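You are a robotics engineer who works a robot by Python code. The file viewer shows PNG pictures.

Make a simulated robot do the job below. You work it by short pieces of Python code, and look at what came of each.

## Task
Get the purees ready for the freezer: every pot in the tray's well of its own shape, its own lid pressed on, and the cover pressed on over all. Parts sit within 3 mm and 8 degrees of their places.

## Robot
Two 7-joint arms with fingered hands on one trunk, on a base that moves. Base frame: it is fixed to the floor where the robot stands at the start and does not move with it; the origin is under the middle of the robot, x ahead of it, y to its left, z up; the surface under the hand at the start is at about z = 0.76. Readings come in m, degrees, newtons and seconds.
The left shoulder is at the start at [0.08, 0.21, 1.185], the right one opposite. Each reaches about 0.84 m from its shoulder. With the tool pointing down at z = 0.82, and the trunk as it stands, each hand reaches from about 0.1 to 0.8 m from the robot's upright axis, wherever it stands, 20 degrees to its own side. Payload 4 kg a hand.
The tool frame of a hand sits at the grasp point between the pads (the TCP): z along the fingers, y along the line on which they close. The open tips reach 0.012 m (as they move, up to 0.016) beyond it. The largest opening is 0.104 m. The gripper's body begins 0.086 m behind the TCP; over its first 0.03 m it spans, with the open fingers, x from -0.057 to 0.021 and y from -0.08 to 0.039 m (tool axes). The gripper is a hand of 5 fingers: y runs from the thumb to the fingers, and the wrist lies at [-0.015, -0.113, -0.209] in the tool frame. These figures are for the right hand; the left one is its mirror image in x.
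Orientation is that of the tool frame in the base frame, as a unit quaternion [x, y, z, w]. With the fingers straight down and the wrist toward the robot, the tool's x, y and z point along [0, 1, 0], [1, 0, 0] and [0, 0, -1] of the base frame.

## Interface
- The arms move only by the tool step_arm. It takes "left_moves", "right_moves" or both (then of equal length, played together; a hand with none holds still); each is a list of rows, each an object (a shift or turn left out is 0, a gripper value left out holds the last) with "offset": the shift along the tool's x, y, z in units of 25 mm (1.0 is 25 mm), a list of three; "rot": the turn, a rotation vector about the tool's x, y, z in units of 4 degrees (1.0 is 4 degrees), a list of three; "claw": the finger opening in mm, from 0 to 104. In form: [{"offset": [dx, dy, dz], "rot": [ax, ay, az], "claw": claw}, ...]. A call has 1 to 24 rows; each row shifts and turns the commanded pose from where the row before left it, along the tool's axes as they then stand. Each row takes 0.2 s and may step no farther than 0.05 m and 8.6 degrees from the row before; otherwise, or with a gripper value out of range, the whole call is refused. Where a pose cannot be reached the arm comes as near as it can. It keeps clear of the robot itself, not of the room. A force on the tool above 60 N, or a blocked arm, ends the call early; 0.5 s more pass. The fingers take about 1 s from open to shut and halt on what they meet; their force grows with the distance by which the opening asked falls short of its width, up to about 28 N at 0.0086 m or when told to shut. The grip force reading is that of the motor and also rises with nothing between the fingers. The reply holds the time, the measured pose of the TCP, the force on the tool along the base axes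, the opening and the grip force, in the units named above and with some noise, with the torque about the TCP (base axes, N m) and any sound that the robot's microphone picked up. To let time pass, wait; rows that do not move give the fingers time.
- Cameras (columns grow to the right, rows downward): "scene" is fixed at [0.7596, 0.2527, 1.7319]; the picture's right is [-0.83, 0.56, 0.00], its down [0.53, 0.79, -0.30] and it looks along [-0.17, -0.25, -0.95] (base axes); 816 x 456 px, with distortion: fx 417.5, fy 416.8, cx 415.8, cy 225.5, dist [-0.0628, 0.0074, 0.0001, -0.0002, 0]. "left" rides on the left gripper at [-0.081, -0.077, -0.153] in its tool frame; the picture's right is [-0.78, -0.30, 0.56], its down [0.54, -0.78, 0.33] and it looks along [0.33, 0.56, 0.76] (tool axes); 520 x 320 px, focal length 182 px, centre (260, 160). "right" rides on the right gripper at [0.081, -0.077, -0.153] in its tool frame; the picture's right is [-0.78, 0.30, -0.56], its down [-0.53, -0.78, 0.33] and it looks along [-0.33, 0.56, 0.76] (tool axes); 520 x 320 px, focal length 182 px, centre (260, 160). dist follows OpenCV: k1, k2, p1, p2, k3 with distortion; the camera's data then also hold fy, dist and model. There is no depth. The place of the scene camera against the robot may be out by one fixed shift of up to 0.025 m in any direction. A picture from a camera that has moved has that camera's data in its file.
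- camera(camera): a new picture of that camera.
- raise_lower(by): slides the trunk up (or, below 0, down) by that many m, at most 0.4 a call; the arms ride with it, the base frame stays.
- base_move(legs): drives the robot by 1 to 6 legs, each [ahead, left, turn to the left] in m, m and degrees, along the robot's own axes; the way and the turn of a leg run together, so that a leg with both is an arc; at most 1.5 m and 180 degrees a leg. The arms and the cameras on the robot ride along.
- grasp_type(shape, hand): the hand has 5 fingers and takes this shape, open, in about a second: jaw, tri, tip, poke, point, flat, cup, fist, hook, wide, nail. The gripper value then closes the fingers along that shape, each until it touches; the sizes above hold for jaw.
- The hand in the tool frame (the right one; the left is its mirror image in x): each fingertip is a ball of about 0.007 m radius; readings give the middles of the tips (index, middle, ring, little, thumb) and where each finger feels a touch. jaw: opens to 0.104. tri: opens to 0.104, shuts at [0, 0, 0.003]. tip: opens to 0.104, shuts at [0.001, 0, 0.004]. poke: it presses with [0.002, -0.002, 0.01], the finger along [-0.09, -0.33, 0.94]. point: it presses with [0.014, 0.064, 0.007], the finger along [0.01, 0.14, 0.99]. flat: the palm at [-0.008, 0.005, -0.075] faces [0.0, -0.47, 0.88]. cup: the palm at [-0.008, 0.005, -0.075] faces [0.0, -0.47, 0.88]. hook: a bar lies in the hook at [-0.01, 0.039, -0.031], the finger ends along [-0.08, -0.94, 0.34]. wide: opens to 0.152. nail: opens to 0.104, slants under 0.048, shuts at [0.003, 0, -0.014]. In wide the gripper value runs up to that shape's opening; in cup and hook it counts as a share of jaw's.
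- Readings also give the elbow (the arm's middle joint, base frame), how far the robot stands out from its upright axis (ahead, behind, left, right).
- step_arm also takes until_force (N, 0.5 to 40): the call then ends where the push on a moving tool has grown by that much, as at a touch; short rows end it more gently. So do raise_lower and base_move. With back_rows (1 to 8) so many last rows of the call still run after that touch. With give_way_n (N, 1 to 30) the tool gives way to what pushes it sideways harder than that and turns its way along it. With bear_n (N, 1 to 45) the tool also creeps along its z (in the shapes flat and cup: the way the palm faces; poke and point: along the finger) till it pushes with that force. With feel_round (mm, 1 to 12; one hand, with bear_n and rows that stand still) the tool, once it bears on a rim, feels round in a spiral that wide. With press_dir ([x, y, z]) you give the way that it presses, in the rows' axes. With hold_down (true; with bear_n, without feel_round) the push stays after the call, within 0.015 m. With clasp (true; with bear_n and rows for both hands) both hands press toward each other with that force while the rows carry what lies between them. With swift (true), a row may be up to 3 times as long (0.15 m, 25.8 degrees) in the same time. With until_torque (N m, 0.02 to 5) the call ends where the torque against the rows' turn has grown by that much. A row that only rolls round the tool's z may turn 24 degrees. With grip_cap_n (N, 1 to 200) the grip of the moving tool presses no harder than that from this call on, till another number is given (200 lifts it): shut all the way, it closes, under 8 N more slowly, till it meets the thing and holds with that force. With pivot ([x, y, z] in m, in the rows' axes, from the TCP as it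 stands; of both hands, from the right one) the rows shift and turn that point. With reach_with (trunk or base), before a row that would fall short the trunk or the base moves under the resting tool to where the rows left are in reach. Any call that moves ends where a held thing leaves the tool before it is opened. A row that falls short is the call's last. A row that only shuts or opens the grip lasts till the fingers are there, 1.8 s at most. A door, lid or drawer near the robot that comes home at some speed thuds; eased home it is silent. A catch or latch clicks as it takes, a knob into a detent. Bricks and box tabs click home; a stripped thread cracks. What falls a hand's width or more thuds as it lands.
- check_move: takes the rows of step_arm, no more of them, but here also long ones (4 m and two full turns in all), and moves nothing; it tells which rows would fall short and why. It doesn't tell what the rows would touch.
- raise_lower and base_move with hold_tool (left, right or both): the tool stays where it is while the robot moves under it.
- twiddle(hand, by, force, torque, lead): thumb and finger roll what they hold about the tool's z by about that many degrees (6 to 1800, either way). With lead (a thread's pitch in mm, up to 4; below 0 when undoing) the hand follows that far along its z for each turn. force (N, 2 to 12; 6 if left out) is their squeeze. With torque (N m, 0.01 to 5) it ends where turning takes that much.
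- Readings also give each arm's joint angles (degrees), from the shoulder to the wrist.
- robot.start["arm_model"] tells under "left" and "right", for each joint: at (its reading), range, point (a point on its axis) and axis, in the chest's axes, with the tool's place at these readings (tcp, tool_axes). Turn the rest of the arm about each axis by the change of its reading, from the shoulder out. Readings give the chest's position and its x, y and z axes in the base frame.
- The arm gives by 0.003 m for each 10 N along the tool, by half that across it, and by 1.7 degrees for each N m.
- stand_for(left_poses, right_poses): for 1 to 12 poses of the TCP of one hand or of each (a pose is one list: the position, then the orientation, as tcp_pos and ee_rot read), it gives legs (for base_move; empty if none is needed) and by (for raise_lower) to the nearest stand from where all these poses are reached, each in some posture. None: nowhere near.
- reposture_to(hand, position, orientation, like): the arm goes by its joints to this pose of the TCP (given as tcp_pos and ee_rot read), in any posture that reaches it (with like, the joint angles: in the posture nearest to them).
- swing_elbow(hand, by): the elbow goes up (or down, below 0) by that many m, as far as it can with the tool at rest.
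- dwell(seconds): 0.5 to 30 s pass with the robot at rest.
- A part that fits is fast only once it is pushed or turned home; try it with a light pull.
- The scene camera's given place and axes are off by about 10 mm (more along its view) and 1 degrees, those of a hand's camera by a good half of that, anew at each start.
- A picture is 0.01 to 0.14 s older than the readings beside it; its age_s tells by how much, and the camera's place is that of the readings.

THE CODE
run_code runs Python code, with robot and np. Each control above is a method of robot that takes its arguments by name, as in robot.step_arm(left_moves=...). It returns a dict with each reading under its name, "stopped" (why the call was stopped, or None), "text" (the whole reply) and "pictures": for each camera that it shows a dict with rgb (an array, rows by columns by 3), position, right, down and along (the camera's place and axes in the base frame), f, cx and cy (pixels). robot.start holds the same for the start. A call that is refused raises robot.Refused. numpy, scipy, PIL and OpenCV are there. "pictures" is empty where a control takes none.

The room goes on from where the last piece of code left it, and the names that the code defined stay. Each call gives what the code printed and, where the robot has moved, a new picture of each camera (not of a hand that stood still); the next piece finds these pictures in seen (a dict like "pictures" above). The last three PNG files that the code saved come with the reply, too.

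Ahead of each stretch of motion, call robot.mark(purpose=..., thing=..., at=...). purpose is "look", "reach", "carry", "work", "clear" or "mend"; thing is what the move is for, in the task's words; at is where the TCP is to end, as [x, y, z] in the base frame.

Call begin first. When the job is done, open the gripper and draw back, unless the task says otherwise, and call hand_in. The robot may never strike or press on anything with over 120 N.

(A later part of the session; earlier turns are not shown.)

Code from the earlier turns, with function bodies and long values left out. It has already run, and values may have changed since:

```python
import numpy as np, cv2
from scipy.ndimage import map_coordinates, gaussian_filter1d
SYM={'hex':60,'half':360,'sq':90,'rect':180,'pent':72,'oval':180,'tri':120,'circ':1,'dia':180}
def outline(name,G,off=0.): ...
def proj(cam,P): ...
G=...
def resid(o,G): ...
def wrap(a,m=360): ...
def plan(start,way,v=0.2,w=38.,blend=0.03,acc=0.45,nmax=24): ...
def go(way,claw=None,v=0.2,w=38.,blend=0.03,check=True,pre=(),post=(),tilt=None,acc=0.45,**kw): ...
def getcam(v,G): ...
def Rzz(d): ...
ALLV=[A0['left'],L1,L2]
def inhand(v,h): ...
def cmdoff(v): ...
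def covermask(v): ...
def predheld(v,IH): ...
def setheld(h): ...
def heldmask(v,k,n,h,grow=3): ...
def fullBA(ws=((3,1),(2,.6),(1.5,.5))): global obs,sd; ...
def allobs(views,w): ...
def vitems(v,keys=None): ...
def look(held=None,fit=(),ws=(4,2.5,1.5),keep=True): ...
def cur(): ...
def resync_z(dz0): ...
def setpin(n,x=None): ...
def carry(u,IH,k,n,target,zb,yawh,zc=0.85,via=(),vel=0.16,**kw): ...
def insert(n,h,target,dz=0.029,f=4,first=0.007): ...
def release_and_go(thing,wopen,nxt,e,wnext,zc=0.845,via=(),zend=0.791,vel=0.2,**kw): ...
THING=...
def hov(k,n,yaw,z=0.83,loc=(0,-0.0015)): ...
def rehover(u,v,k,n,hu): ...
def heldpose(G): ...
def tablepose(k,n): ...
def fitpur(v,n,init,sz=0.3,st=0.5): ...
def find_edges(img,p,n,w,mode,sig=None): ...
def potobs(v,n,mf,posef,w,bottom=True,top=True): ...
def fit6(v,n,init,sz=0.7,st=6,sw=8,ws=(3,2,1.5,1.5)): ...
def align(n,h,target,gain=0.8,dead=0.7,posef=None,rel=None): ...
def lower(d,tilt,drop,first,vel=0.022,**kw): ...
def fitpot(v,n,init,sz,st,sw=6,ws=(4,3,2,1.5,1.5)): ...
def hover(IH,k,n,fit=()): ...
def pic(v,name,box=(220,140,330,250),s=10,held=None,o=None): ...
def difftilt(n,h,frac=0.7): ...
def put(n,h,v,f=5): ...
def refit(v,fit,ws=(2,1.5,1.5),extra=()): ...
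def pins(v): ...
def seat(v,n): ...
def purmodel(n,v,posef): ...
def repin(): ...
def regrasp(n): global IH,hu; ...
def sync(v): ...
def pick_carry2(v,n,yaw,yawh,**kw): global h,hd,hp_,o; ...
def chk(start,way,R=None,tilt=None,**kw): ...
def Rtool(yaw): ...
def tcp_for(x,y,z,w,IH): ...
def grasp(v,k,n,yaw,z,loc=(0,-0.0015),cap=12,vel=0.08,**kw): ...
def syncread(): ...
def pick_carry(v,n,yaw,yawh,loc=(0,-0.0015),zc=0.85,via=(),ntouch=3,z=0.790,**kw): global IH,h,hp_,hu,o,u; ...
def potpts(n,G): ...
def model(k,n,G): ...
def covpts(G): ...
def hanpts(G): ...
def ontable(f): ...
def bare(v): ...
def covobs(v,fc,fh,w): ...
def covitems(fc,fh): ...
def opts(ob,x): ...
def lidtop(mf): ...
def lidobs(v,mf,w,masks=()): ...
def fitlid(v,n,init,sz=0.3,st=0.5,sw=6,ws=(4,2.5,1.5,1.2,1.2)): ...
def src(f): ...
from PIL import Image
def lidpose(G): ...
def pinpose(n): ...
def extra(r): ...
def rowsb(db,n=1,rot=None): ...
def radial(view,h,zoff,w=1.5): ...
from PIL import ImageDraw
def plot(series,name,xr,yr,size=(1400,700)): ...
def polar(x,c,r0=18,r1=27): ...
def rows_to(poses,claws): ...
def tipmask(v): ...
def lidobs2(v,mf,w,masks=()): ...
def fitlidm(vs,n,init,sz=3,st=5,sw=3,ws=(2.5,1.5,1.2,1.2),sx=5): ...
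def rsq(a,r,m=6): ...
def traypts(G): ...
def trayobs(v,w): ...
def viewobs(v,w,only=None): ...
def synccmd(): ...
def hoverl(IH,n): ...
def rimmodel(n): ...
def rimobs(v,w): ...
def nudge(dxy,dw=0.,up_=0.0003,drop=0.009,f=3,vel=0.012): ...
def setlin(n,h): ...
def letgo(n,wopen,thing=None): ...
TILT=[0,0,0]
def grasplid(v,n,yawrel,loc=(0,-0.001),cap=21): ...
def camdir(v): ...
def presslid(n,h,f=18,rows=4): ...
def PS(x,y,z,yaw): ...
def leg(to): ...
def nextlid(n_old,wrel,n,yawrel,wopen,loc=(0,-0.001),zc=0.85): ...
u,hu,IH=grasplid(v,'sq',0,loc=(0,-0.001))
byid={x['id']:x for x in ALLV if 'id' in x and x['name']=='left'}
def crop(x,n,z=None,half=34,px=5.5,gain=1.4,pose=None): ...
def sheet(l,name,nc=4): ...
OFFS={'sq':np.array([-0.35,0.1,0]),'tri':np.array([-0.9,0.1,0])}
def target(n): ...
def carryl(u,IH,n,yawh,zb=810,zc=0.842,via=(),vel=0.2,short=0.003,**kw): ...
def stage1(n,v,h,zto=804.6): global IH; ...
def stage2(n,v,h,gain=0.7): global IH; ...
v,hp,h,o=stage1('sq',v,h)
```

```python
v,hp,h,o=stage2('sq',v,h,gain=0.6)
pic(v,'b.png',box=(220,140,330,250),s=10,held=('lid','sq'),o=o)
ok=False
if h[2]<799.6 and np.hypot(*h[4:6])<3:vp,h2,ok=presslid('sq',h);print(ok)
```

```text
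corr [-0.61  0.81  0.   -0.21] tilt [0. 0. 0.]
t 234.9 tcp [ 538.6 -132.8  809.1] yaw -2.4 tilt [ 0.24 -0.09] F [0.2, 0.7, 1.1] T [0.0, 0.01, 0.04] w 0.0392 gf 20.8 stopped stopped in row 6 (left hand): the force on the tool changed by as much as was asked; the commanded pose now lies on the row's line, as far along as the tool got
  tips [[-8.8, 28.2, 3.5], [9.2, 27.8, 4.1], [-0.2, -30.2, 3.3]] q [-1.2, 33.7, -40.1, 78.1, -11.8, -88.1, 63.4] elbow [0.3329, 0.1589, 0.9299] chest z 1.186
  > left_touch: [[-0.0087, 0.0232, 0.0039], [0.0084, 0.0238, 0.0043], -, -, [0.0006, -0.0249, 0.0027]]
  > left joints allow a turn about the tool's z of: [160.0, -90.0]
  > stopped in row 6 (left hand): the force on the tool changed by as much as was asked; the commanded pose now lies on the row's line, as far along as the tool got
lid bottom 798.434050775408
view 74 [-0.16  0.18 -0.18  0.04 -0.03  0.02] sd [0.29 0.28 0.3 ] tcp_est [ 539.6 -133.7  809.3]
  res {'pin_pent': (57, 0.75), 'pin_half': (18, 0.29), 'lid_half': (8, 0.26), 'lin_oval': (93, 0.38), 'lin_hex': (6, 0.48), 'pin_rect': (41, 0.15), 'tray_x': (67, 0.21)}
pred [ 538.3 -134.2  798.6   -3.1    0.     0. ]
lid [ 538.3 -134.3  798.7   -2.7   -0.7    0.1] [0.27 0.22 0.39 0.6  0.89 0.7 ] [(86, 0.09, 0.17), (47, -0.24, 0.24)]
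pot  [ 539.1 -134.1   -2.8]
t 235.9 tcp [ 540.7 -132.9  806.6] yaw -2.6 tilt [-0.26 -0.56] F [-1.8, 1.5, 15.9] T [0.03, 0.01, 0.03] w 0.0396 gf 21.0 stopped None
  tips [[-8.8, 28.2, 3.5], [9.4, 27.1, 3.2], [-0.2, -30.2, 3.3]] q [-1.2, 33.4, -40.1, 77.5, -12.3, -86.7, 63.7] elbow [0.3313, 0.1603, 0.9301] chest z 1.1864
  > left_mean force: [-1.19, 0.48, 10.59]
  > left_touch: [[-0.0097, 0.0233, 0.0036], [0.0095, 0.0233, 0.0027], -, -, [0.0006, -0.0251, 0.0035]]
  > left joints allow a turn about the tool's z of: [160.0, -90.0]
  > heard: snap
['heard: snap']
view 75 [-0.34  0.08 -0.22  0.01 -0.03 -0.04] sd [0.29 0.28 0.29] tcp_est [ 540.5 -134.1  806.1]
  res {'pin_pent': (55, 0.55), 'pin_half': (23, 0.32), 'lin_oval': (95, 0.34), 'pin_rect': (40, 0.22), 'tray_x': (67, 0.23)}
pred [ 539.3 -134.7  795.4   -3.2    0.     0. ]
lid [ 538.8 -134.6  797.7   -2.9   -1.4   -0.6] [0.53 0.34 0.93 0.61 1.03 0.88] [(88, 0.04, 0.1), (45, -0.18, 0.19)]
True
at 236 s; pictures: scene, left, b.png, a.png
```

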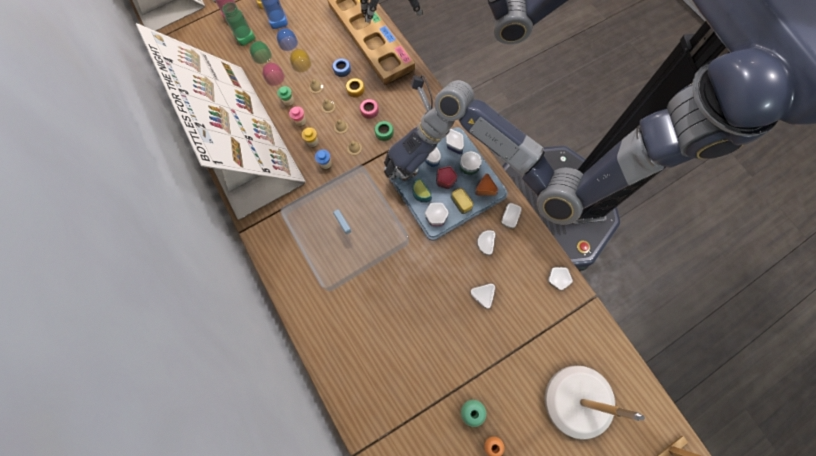

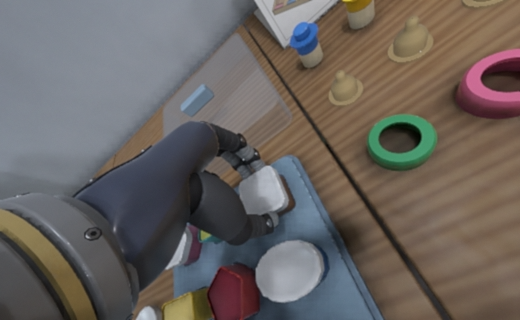

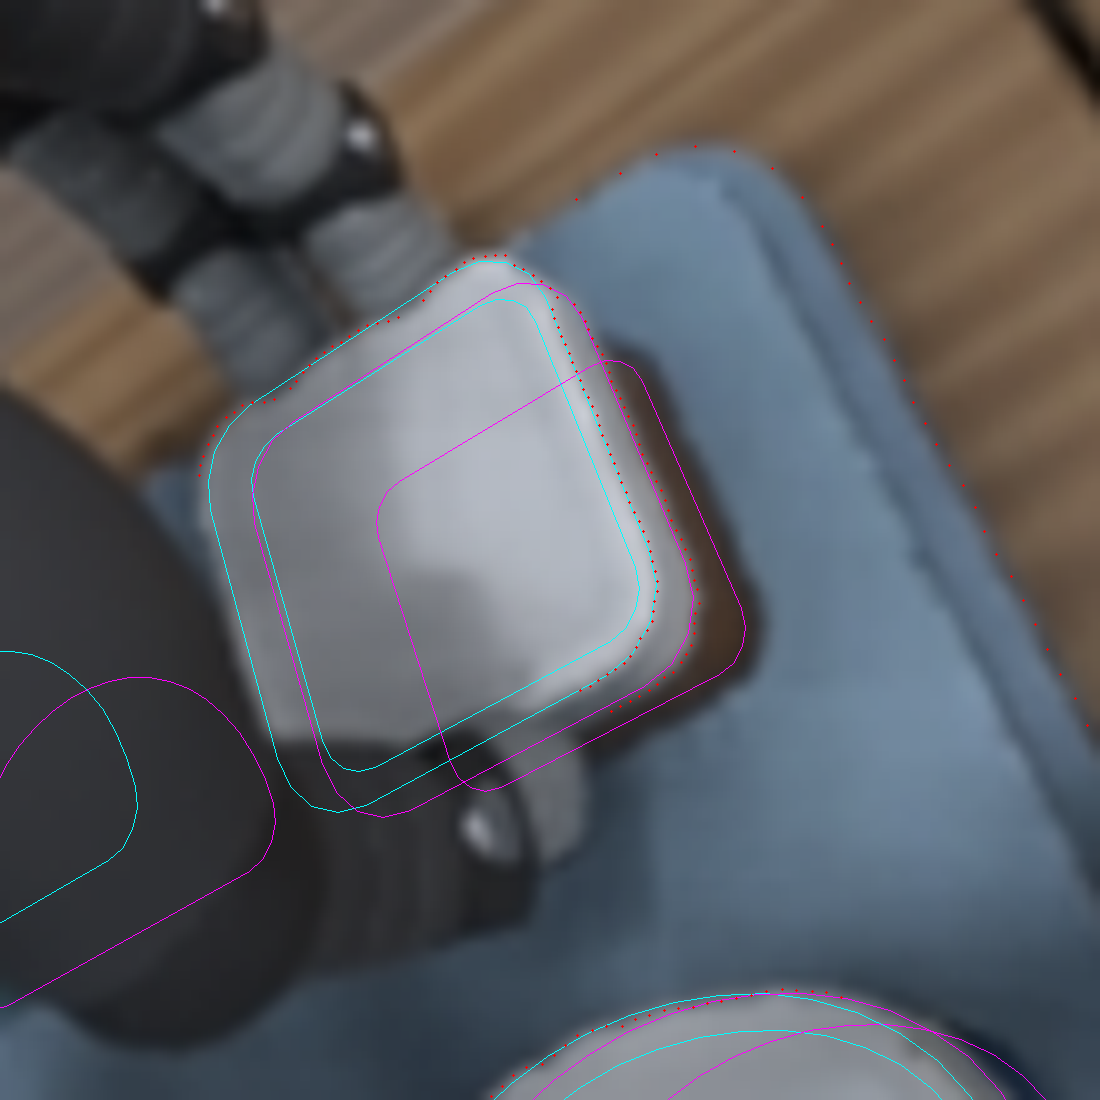

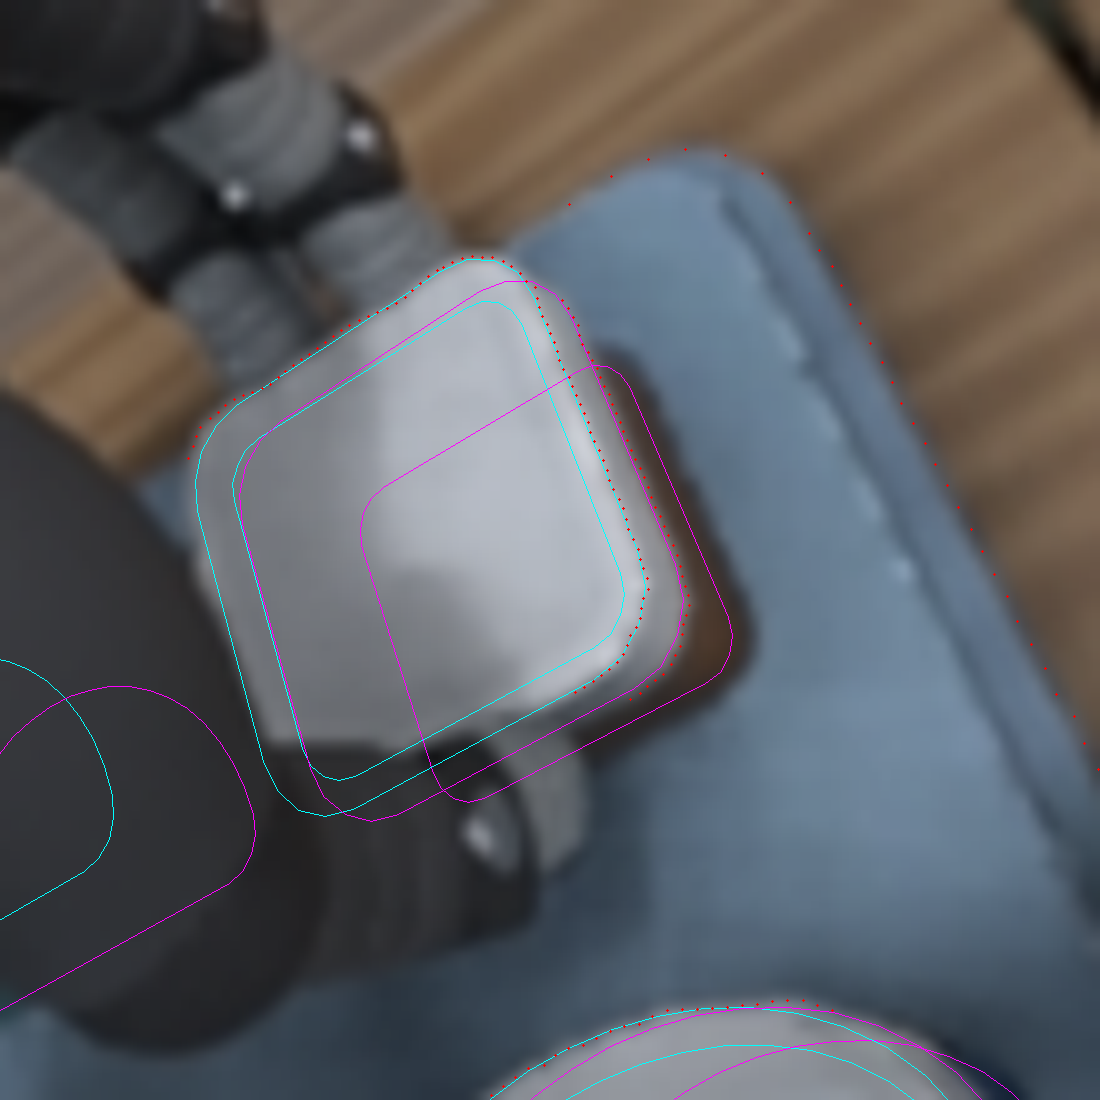

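```python
def span(n,rel):
    """tips' middles (tool y) about a lid whose own yaw is hand yaw - rel"""
    o=outline(n,G,G['dl']+7);t=np.linspace(0,1,40)[:,None,None];o=(o[None]*(1-t)+np.roll(o,-1,0)[None]*t).reshape(-1,2)
    a=o@Rzz(-rel)[:2,:2].T;f=[a[np.abs(a[:,1]-x)<0.5,0].max() for x in(-9,9)];th=a[np.abs(a[:,1])<0.5,0].min()
    print(n,'fingers',np.round(f,1),'thumb',round(th,1),'gap',round(np.mean(f)-th-14,1),'middle',round((np.mean(f)+th)/2,1));return (np.mean(f)+th)/2
for n,rel in(('half',0),('rect',0),('pent',-36),('pent',36),('tri',60),('oval',0),('hex',-90)):span(n,rel)
setlin('sq',[538.7,-134.4,0,-2.8])
m=span('half',0)
v=nextlid('sq',51,'half',0,50,loc=(0,-0.001-m/1e3))
u,hu,IH=grasplid(v,'half',0,loc=(0,-0.001-m/1e3))
```

```text
half fingers [25.3 25.3] thumb 26.3 gap -15.0 middle 25.8
Traceback (most recent call last):
  File "code111", line 6, in <module>
    for n,rel in(('half',0),('rect',0),('pent',-36),('pent',36),('tri',60),('oval',0),('hex',-90)):span(n,rel)
                                                                                                   ~~~~^^^^^^^
  File "code111", line 4, in span
    a=o@Rzz(-rel)[:2,:2].T;f=[a[np.abs(a[:,1]-x)<0.5,0].max() for x in(-9,9)];th=a[np.abs(a[:,1])<0.5,0].min()
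                                                                                 ~~~~~~~~~~~~~~~~~~~~~~~~~~~^^
ValueError: zero-size array to reduction operation minimum which has no identity
at 236 s; pictures: none, as the robot has not moved
```

```python
def span(n,rel):
    o=outline(n,G,G['dl']+7);t=np.linspace(0,1,400)[:,None,None];o=(o[None]*(1-t)+np.roll(o,-1,0)[None]*t).reshape(-1,2)
    a=o@Rzz(-rel)[:2,:2].T;f=[a[np.abs(a[:,1]-x)<0.3,0].max() for x in(-9,9)];th=a[np.abs(a[:,1])<0.3,0].min()
    print(n,'fingers',np.round(f,1),'thumb',round(th,1),'gap',round(np.mean(f)-th-14,1),'middle',round((np.mean(f)+th)/2,1));return (np.mean(f)+th)/2
for n,rel in(('rect',0),('pent',-36),('pent',36),('tri',60),('oval',0),('hex',-90)):span(n,rel)
m=span('half',0);assert abs(m)<4
setlin('sq',[538.7,-134.4,0,-2.8])
v=nextlid('sq',51,'half',0,49,loc=(0,-0.001-m/1e3))
u,hu,IH=grasplid(v,'half',0,loc=(0,-0.001-m/1e3))
```

```text
rect fingers [24.8 24.8] thumb -24.8 gap 35.6 middle 0.0
pent fingers [31.5 31.5] thumb -35.2 gap 52.8 middle -1.9
pent fingers [31.5 31.5] thumb -35.2 gap 52.8 middle -1.9
tri fingers [27.5 27.5] thumb -39.1 gap 52.7 middle -5.8
oval fingers [26.3 26.3] thumb -27.1 gap 39.3 middle -0.4
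hex fingers [31.9 31.9] thumb -34.5 gap 52.5 middle -1.3
half fingers [25.3 25.3] thumb -26.4 gap 37.7 middle -0.5
cmd [ 539.8 -132.7  797.2] was [ 540.1 -131.5  808.4]
t 236.7 tcp [ 539.5 -132.5  804.8] yaw -2.4 tilt [ 0.24 -0.09] F [0.0, -0.3, -0.3] T [0.02, 0.01, 0.02] w 0.0495 gf 0.2 stopped None
  tips [[-9.0, 31.3, 3.1], [8.4, 30.6, 3.5], [0.0, -34.8, 3.0]] q [-1.3, 33.4, -40.0, 77.8, -12.1, -87.5, 63.5] elbow [0.3343, 0.158, 0.9311] chest z 1.1849
  > left joints allow a turn about the tool's z of: [160.0, -90.0]
[]
to [  0.47927564   0.12582386   0.793      -45.22855653]
t 239.3 tcp [479.4 127.5 792.5] yaw -45.3 tilt [ 0.34 -0.23] F [0.0, 0.5, 0.4] T [0.03, 0.01, 0.05] w 0.0487 gf 0.1 stopped None
  tips [[-9.3, 32.4, 4.3], [9.7, 32.1, 3.9], [0.2, -32.0, 3.5]] q [46.6, -8.5, -17.8, 115.7, 23.9, -81.6, -45.1] elbow [0.1282, 0.2099, 0.8942] chest z 1.1851
  > left joints allow a turn about the tool's z of: [210.0, -100.0]
  reading-cmd [ 0.1  1.7 -0.5] rows 10
view 76 [-0.68 -0.22 -1.11  0.02  0.05  0.05] sd [0.24 0.19 0.14] tcp_est [479.3 127.4 792.3]
  res {'pin_pent': (47, 0.32), 'pin_half': (81, 0.13), 'lid_half': (36, 0.14), 'lid_rect': (146, 0.18), 'lin_hex': (24, 0.58), 'pin_tri': (79, 0.21), 'lin_sq': (5, 0.63), 'lin_circ': (24, 0.46), 'lid_tri': (32, 0.1), 'pin_rect': (66, 0.27), 'tray_x': (83, 0.96)}
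  fit {'lid_half_x': (479.9, -0.0, 0.5), 'lid_half_y': (126.2, 0.0, 0.4), 'lid_half_w': (-45.1, 0.1, 2.7)}
lid [479.7 125.9 761.3 -45.2   0.1  -0. ] [0.31 0.26 0.48 1.07 0.29 0.29] n 91 res 0.19 mean -0.01
corr [ 0.7 -1.9  0.   0. ]
t 241.2 tcp [479.3 123.9 771.2] yaw -45.3 tilt [ 0.19 -0.17] F [0.2, -0.7, 2.2] T [-0.04, -0.02, 0.01] w 0.0487 gf 0.0 stopped stopped in row 7 (left hand): the force on the tool changed by as much as was asked; the commanded pose now lies on the row's line, as far along as the tool got
  tips [[-8.6, 31.0, 3.9], [9.7, 32.1, 3.9], [0.2, -32.0, 3.5]] q [46.1, -10.1, -17.6, 112.7, 23.8, -77.5, -46.9] elbow [0.1219, 0.2072, 0.8966] chest z 1.185
  > left_touch: [[-0.0132, 0.0331, 0.0127], -, -, -, -]
  > left joints allow a turn about the tool's z of: [200.0, -100.0]
  > stopped in row 7 (left hand): the force on the tool changed by as much as was asked; the commanded pose now lies on the row's line, as far along as the tool got
contact z 0.7712 tip z 0.0039
t 242.3 tcp [479.6 123.7 771.7] yaw -45.3 tilt [ 0.15 -0.06] F [0.5, -0.5, 2.7] T [-0.05, -0.02, 0.01] w 0.034 gf 21.2 stopped None
  tips [[-8.1, 22.3, 4.5], [9.2, 24.6, 4.6], [-0.4, -26.8, 3.2]] q [46.1, -10.0, -17.6, 112.8, 23.7, -77.5, -46.7] elbow [0.1205, 0.2036, 0.895] chest z 1.1851
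  > left_mean force: [-0.18, -0.48, 2.04]
  > left_touch: [[-0.0086, 0.0208, 0.0083], [0.0081, 0.0185, 0.0043], -, -, [-0.0001, -0.0215, 0.003]]
  > left joints allow a turn about the tool's z of: [200.0, -100.0]
view 77 [-1.23  0.48 -0.34  0.04 -0.02  0.02] sd [0.2  0.17 0.12] tcp_est [479.5 123.9 772.9]
  res {'pin_pent': (39, 0.44), 'pin_half': (87, 0.12), 'lid_rect': (170, 0.17), 'lin_hex': (20, 0.42), 'pin_tri': (88, 0.17), 'lin_circ': (6, 0.78), 'lid_tri': (17, 0.32), 'pin_rect': (70, 0.22), 'tray_x': (83, 1.24)}
lid [479.9 126.  761.2 -45.3   0.1   0. ] [0.3  0.25 0.4  1.09 0.46 0.49] n 77 res 0.19 mean -0.02
inhand [ 1.8 -1.2 11.7] -0.0
at 242 s; pictures: scene, left, b.png, a.png
```

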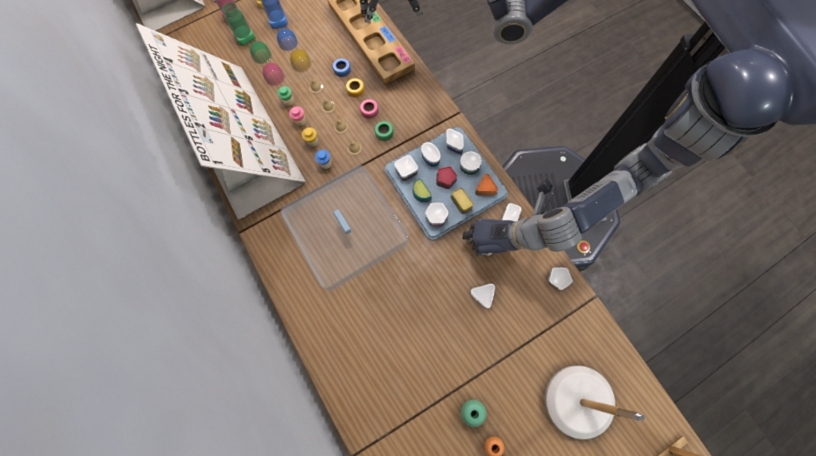

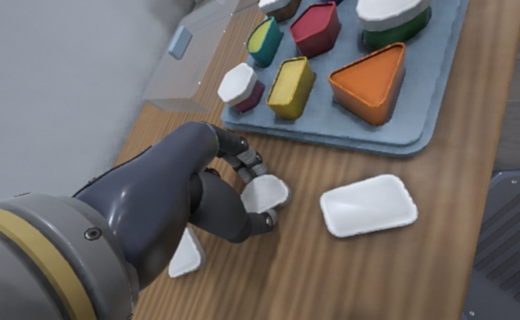

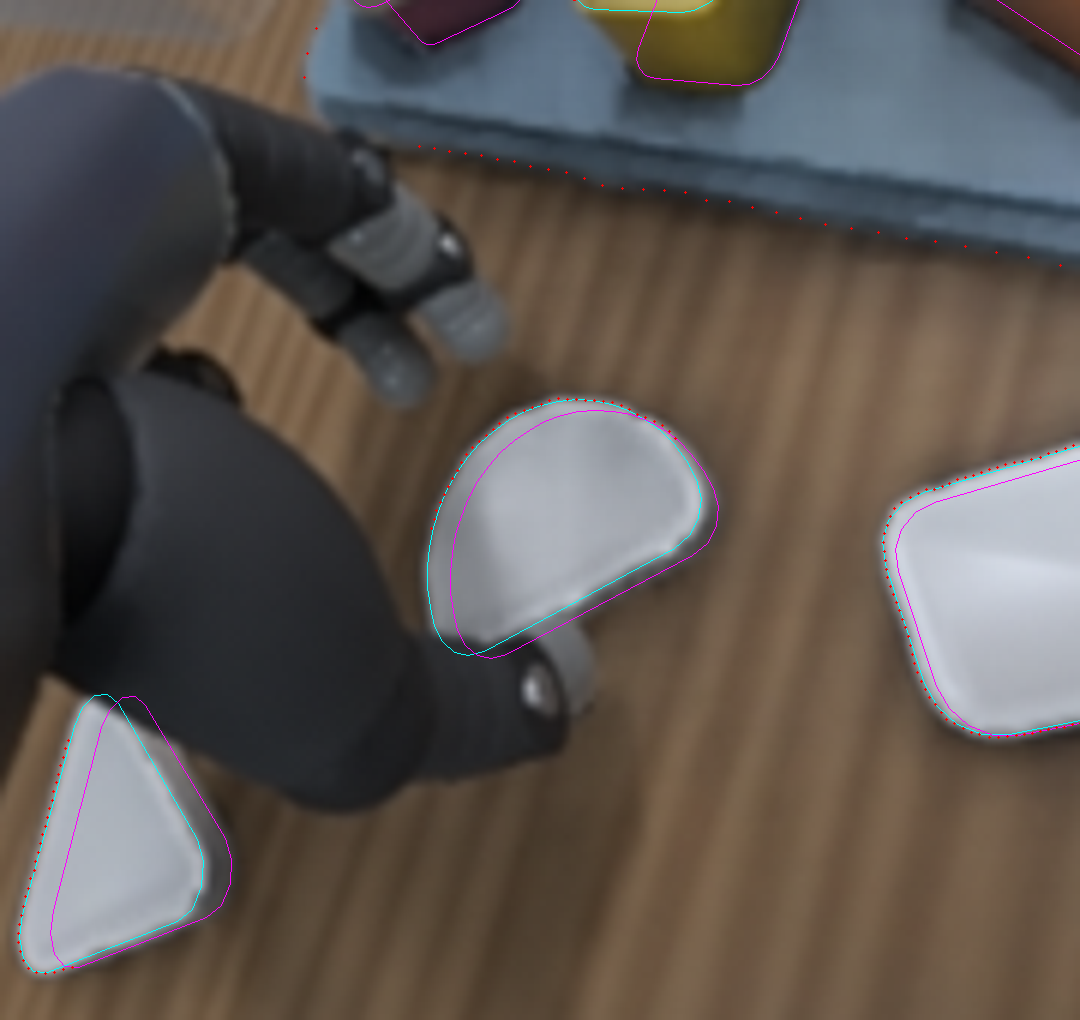

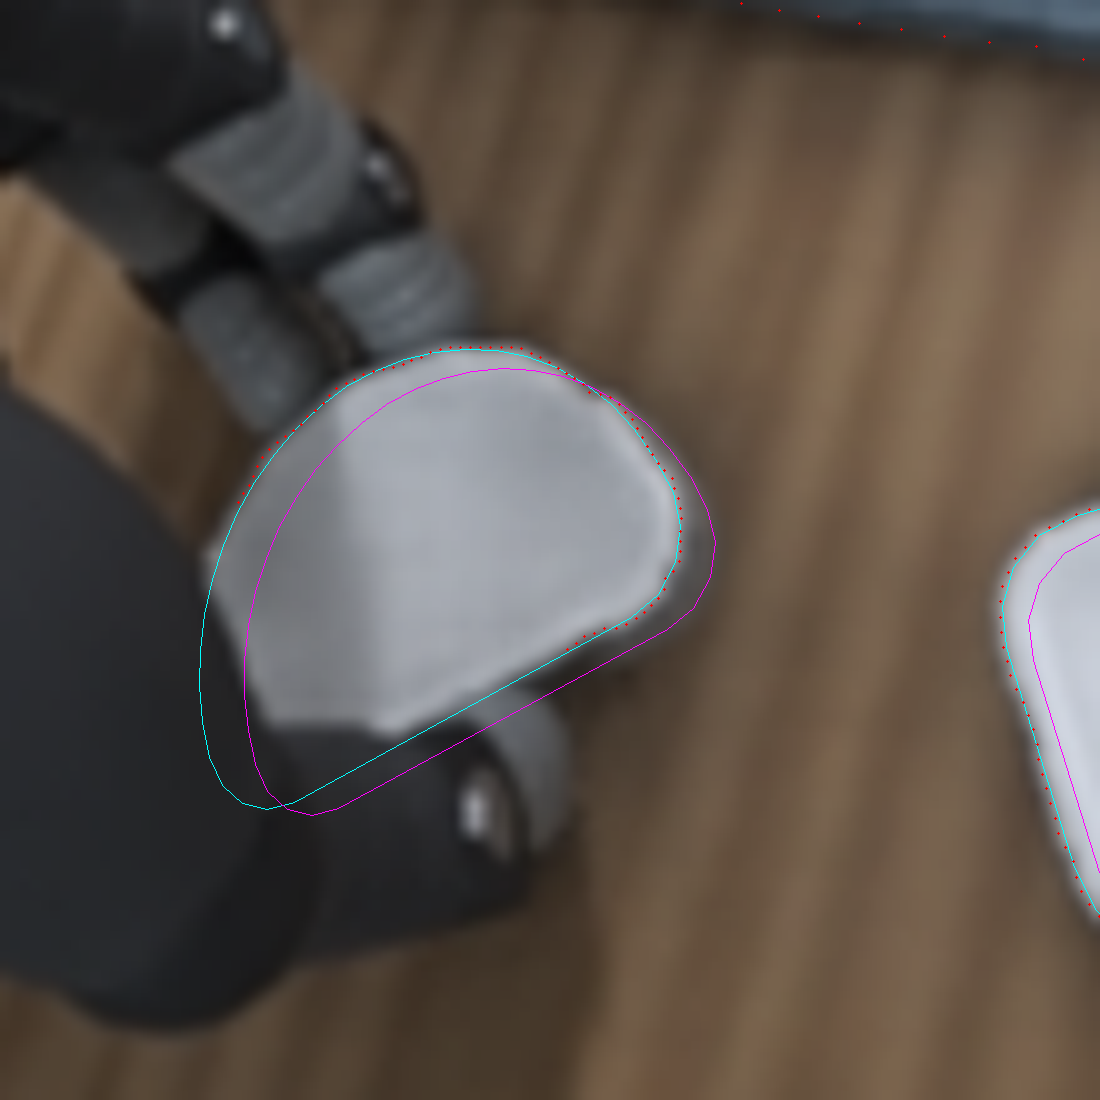

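```python
v,hp,h,o=carryl(u,IH,'half',-2,via=[(0.486,0.105,0.836,-38),(0.53,-0.02,0.846,-10)],vel=0.2)
pic(v,'b.png',box=(190,100,390,280),s=6,held=('lid','half'),o=o)
assert np.linalg.norm(h[:2]-pinpose('half')[:2])<6 and abs(h[4])<4 and abs(h[5])<4
v,hp,h,o=stage1('half',v,h)
pic(v,'a.png',box=(220,140,330,250),s=10,held=('lid','half'),o=o)
```

```text
to [ 0.545  -0.0637  0.8217 -1.8364]
t 244.6 tcp [543.1 -60.6 820.9] yaw -1.8 tilt [ 0.08 -0.08] F [0.7, -0.5, 0.5] T [0.01, 0.01, 0.0] w 0.0306 gf 21.3 stopped None
  tips [[-8.1, 22.3, 4.5], [10.3, 23.2, 4.3], [0.1, -24.0, 2.4]] q [9.5, 24.5, -39.2, 92.1, -14.8, -89.5, 53.3] elbow [0.298, 0.2026, 0.9045] chest z 1.1851
  > left_touch: [[-0.0074, 0.0185, 0.0041], [0.0093, 0.0185, 0.0046], -, -, [0.0002, -0.0208, 0.0027]]
  > left joints allow a turn about the tool's z of: [220.0, -140.0]
  reading-cmd [-0.9  0.2 -0.8] rows 9
view 78 [-0.43 -2.18  0.21 -0.01 -0.05  0.04] sd [0.25 0.22 0.17] tcp_est [543.8 -62.  821.6]
  res {'pin_pent': (104, 0.2), 'lin_oval': (160, 0.33), 'lin_hex': (17, 0.15), 'lin_sq': (87, 0.21), 'pin_rect': (102, 0.2), 'tray_x': (92, 1.26)}
pred [542.6 -60.2 809.9  -1.8   0.    0. ]
lid [543.8 -59.7 810.   -0.9  -0.2   1. ] [0.33 0.28 0.4  1.17 0.95 1.13] [(74, 0.13, 0.27), (35, -0.27, 0.27)]
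pot  [543.8 -61.8  -1.9]
corr [-0.06 -2.25  0.   -0.92] tilt [0. 0. 0.]
t 245.5 tcp [544.8 -62.2 815.2] yaw -2.7 tilt [-0.   -0.16] F [-0.1, 0.2, -0.8] T [-0.04, 0.01, 0.0] w 0.0306 gf 20.7 stopped None
  tips [[-8.1, 22.3, 4.5], [10.3, 23.2, 4.3], [0.1, -24.0, 2.4]] q [9.6, 24.1, -39.3, 91.5, -14.6, -88.2, 52.9] elbow [0.2988, 0.202, 0.906] chest z 1.1851
  > left_touch: [[-0.0085, 0.0186, 0.0041], [0.0089, 0.0191, 0.0035], -, -, [0.0003, -0.0195, 0.0031]]
  > left joints allow a turn about the tool's z of: [220.0, -140.0]
view 79 [ 0.58 -1.68 -1.28 -0.01 -0.02  0.09] sd [0.24 0.22 0.17] tcp_est [543.9 -64.3 816.3]
  res {'pin_pent': (106, 0.14), 'lin_oval': (163, 0.38), 'lin_hex': (19, 0.2), 'lin_sq': (89, 0.19), 'pin_rect': (89, 0.32), 'tray_x': (92, 1.32)}
pred [544.  -61.9 804.6  -1.8   0.    0. ]
lid [543.9 -61.7 804.7  -1.3   0.2   1. ] [0.33 0.29 0.4  1.2  0.97 1.15] [(74, 0.12, 0.3), (34, -0.38, 0.38)]
pot  [543.8 -61.8  -1.9]
at 246 s; pictures: scene, left, b.png, a.png
```

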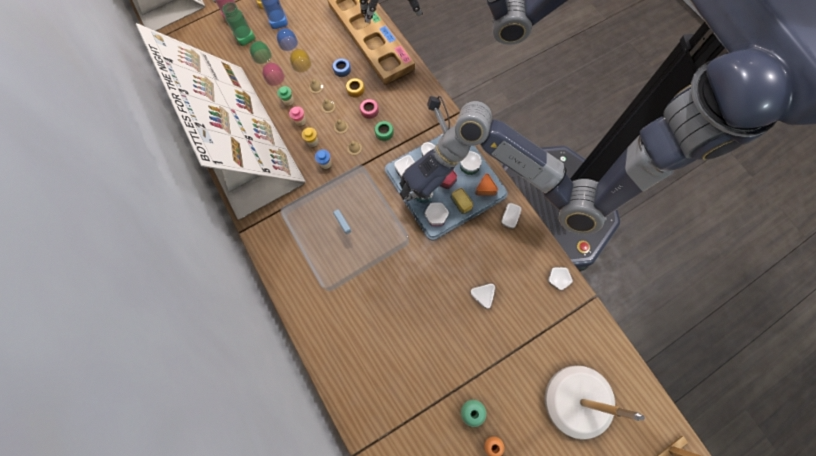

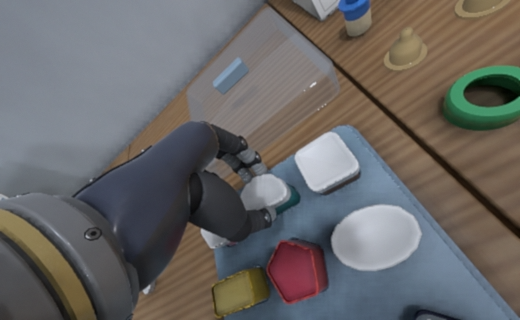

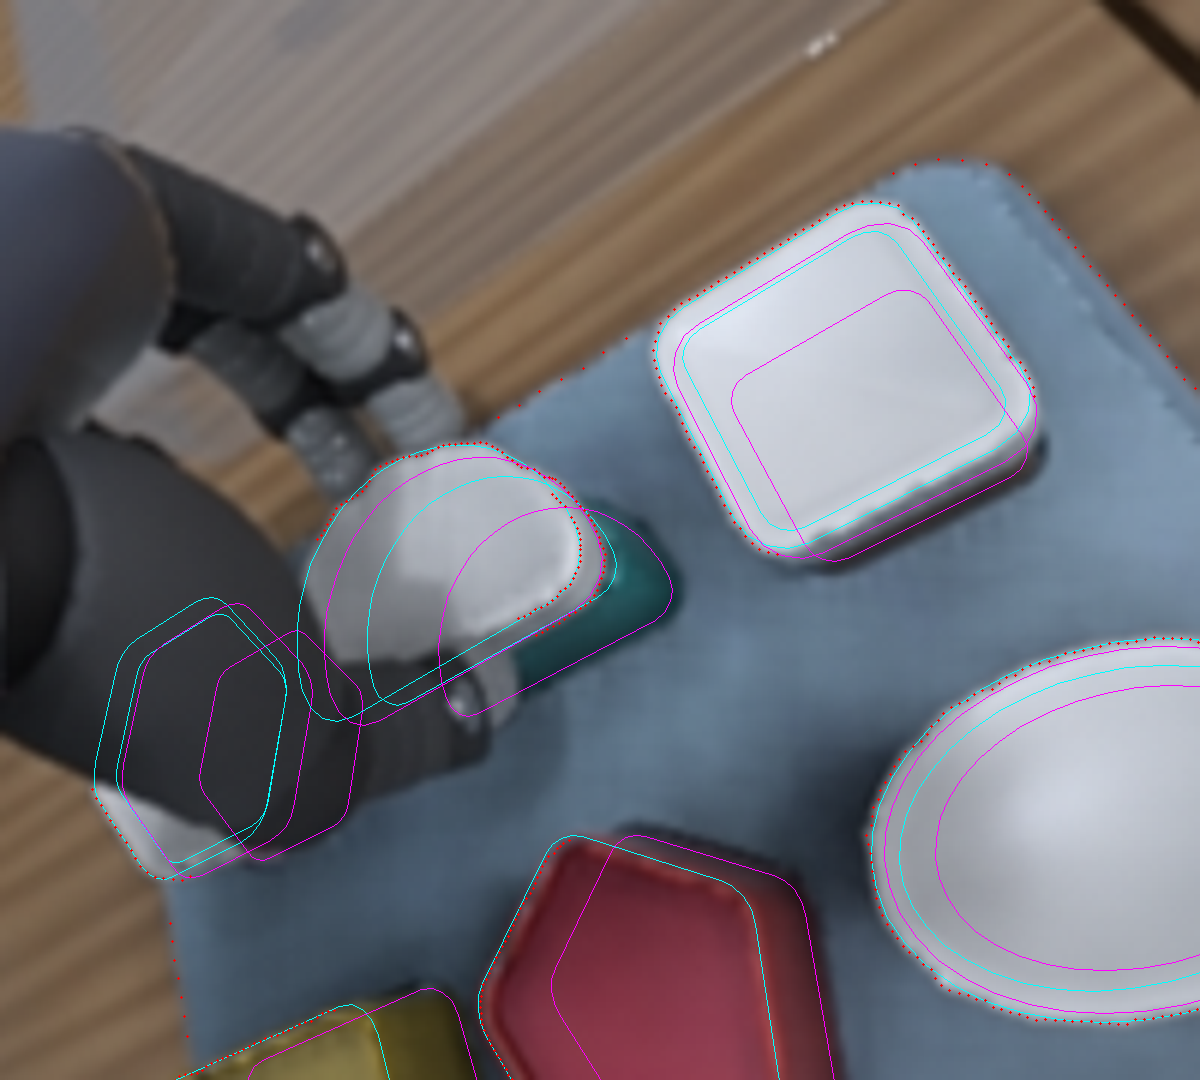

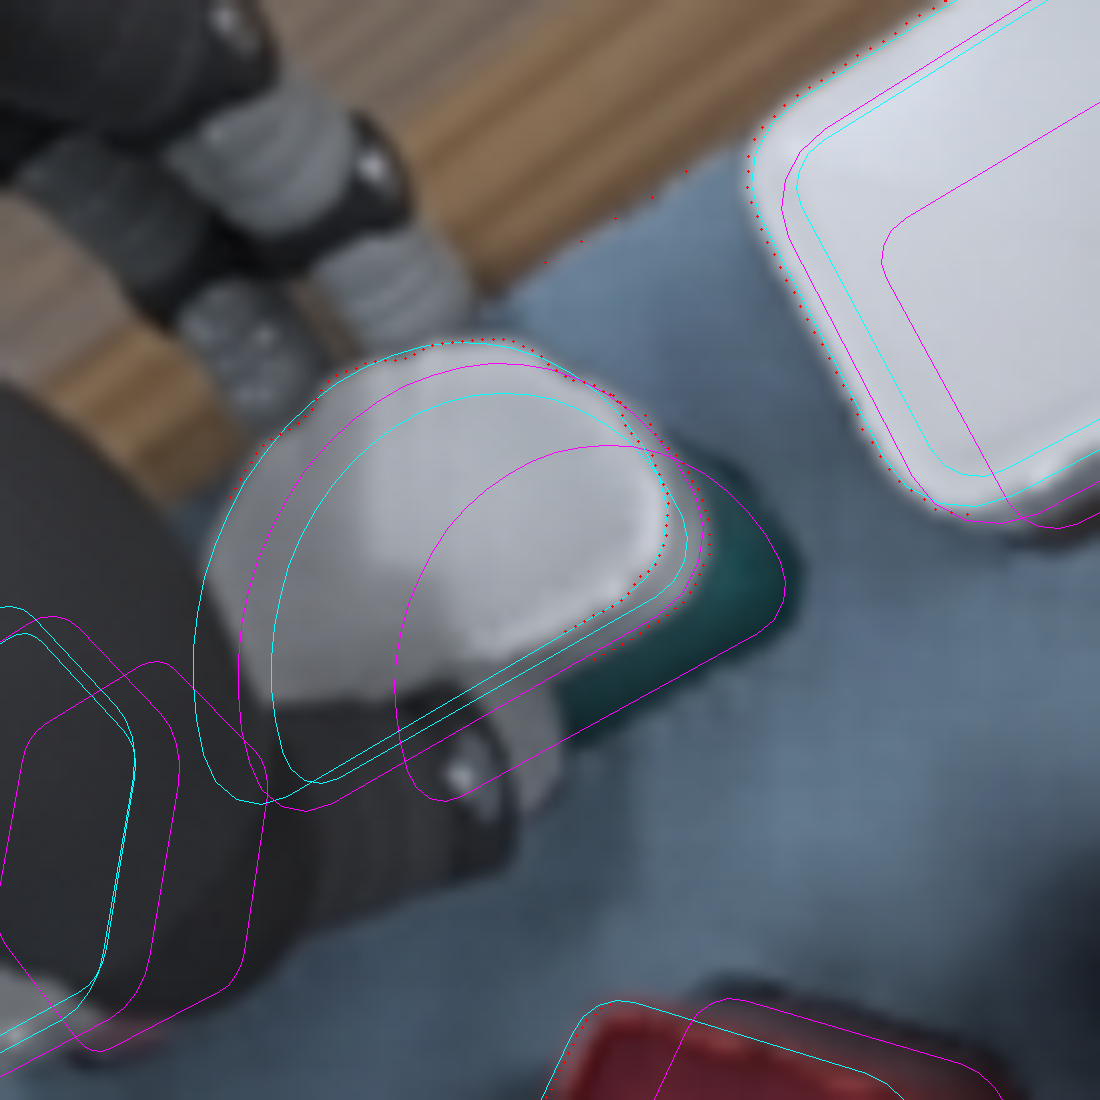

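```python
vh=v
v,hp,h,o=stage2('half',v,h,gain=0.6)
pic(v,'b.png',box=(220,140,330,250),s=10,held=('lid','half'),o=o)
ok=False
if h[2]<799.6 and np.hypot(*h[4:6])<3:vp,h2,ok=presslid('half',h);print(ok)
o=trayobs(vh,2);print(np.c_[o['q'],resid(o,G)][::4].round(1).tolist())
```

```text
corr [-0.15 -0.23  0.   -0.53] tilt [0. 0. 0.]
t 247.2 tcp [544.5 -62.5 807.9] yaw -2.7 tilt [0. 0.] F [-0.2, -0.2, 0.9] T [0.04, 0.0, 0.05] w 0.0306 gf 21.1 stopped stopped in row 6 (left hand): the force on the tool changed by as much as was asked; the commanded pose now lies on the row's line, as far along as the tool got
  tips [[-8.1, 22.3, 4.5], [10.3, 23.2, 4.3], [0.1, -24.0, 2.4]] q [9.6, 23.5, -39.3, 90.7, -15.0, -86.9, 53.2] elbow [0.2951, 0.2016, 0.9047] chest z 1.1862
  > left_touch: [[-0.0084, 0.0176, 0.0046], [0.0091, 0.0188, 0.0045], -, -, [0.0006, -0.0203, 0.0029]]
  > left joints allow a turn about the tool's z of: [210.0, -140.0]
  > stopped in row 6 (left hand): the force on the tool changed by as much as was asked; the commanded pose now lies on the row's line, as far along as the tool got
lid bottom 797.3661663512627
view 80 [ 0.58 -1.31 -0.8   0.02 -0.02  0.15] sd [0.23 0.21 0.16] tcp_est [544.3 -64.5 809.2]
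  res {'pin_pent': (110, 0.24), 'lin_oval': (170, 0.37), 'lin_hex': (20, 0.15), 'lin_sq': (90, 0.22), 'pin_rect': (80, 0.36), 'tray_x': (95, 1.34)}
pred [544.3 -61.9 797.6  -1.3   0.    0. ]
lid [544.3 -61.9 797.6  -1.6   0.5   0.7] [0.34 0.3  0.4  1.23 1.01 1.16] [(75, 0.14, 0.29), (30, -0.41, 0.41)]
pot  [543.8 -61.8  -1.9]
t 248.2 tcp [545.1 -63.  806.2] yaw -2.6 tilt [-0.41 -0.4 ] F [-1.8, 1.7, 16.6] T [-0.01, 0.05, 0.02] w 0.0312 gf 20.9 stopped None
  tips [[-8.0, 21.4, 3.0], [9.5, 22.5, 3.5], [0.1, -25.8, 3.4]] q [9.6, 23.2, -39.3, 89.9, -15.5, -85.5, 53.6] elbow [0.2968, 0.2029, 0.9043] chest z 1.1859
  > left_mean force: [-1.55, 0.43, 11.36]
  > left_touch: [[-0.0077, 0.0162, 0.0028], [0.0087, 0.0182, 0.003], -, -, [0.0005, -0.0213, 0.0029]]
  > left joints allow a turn about the tool's z of: [210.0, -130.0]
  > heard: snap
['heard: snap']
view 81 [ 0.07 -0.99 -1.33 -0.01 -0.02  0.1 ] sd [0.23 0.2  0.15] tcp_est [545.3 -65.1 806.6]
  res {'pin_pent': (113, 0.23), 'lin_oval': (174, 0.34), 'lin_hex': (21, 0.2), 'lin_sq': (92, 0.22), 'pin_rect': (70, 0.32), 'tray_x': (98, 1.31)}
pred [545.5 -62.6 794.9  -1.4   0.    0. ]
lid [544.4 -62.3 797.6  -2.6   1.1   1.6] [0.62 0.4  0.95 1.33 1.31 1.58] [(75, 0.07, 0.21), (25, -0.36, 0.36)]
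True
[[216.9, 273.2, 0.2], [214.9, 260.7, 0.2], [274.5, 165.5, -0.0], [288.8, 156.5, 0.2], [348.0, 124.6, -0.4], [357.9, 130.8, -1.3], [363.0, 136.4, -1.5], [368.1, 142.5, -1.4], [373.5, 148.9, -1.3], [379.1, 155.8, -1.1], [385.3, 162.8, -1.2], [391.9, 170.1, -1.4], [398.7, 178.0, -1.4], [406.0, 186.3, -1.4], [413.8, 195.2, -1.6], [421.9, 204.8, -1.4], [430.6, 214.9, -1.4], [439.9, 225.8, -1.3], [450.0, 237.4, -1.4], [460.7, 249.9, -1.3], [472.5, 263.1, -1.6], [484.9, 277.8, -1.4], [498.4, 293.7, -1.1], [513.1, 310.9, -1.1]]
at 248 s; pictures: scene, left, b.png, a.png
```

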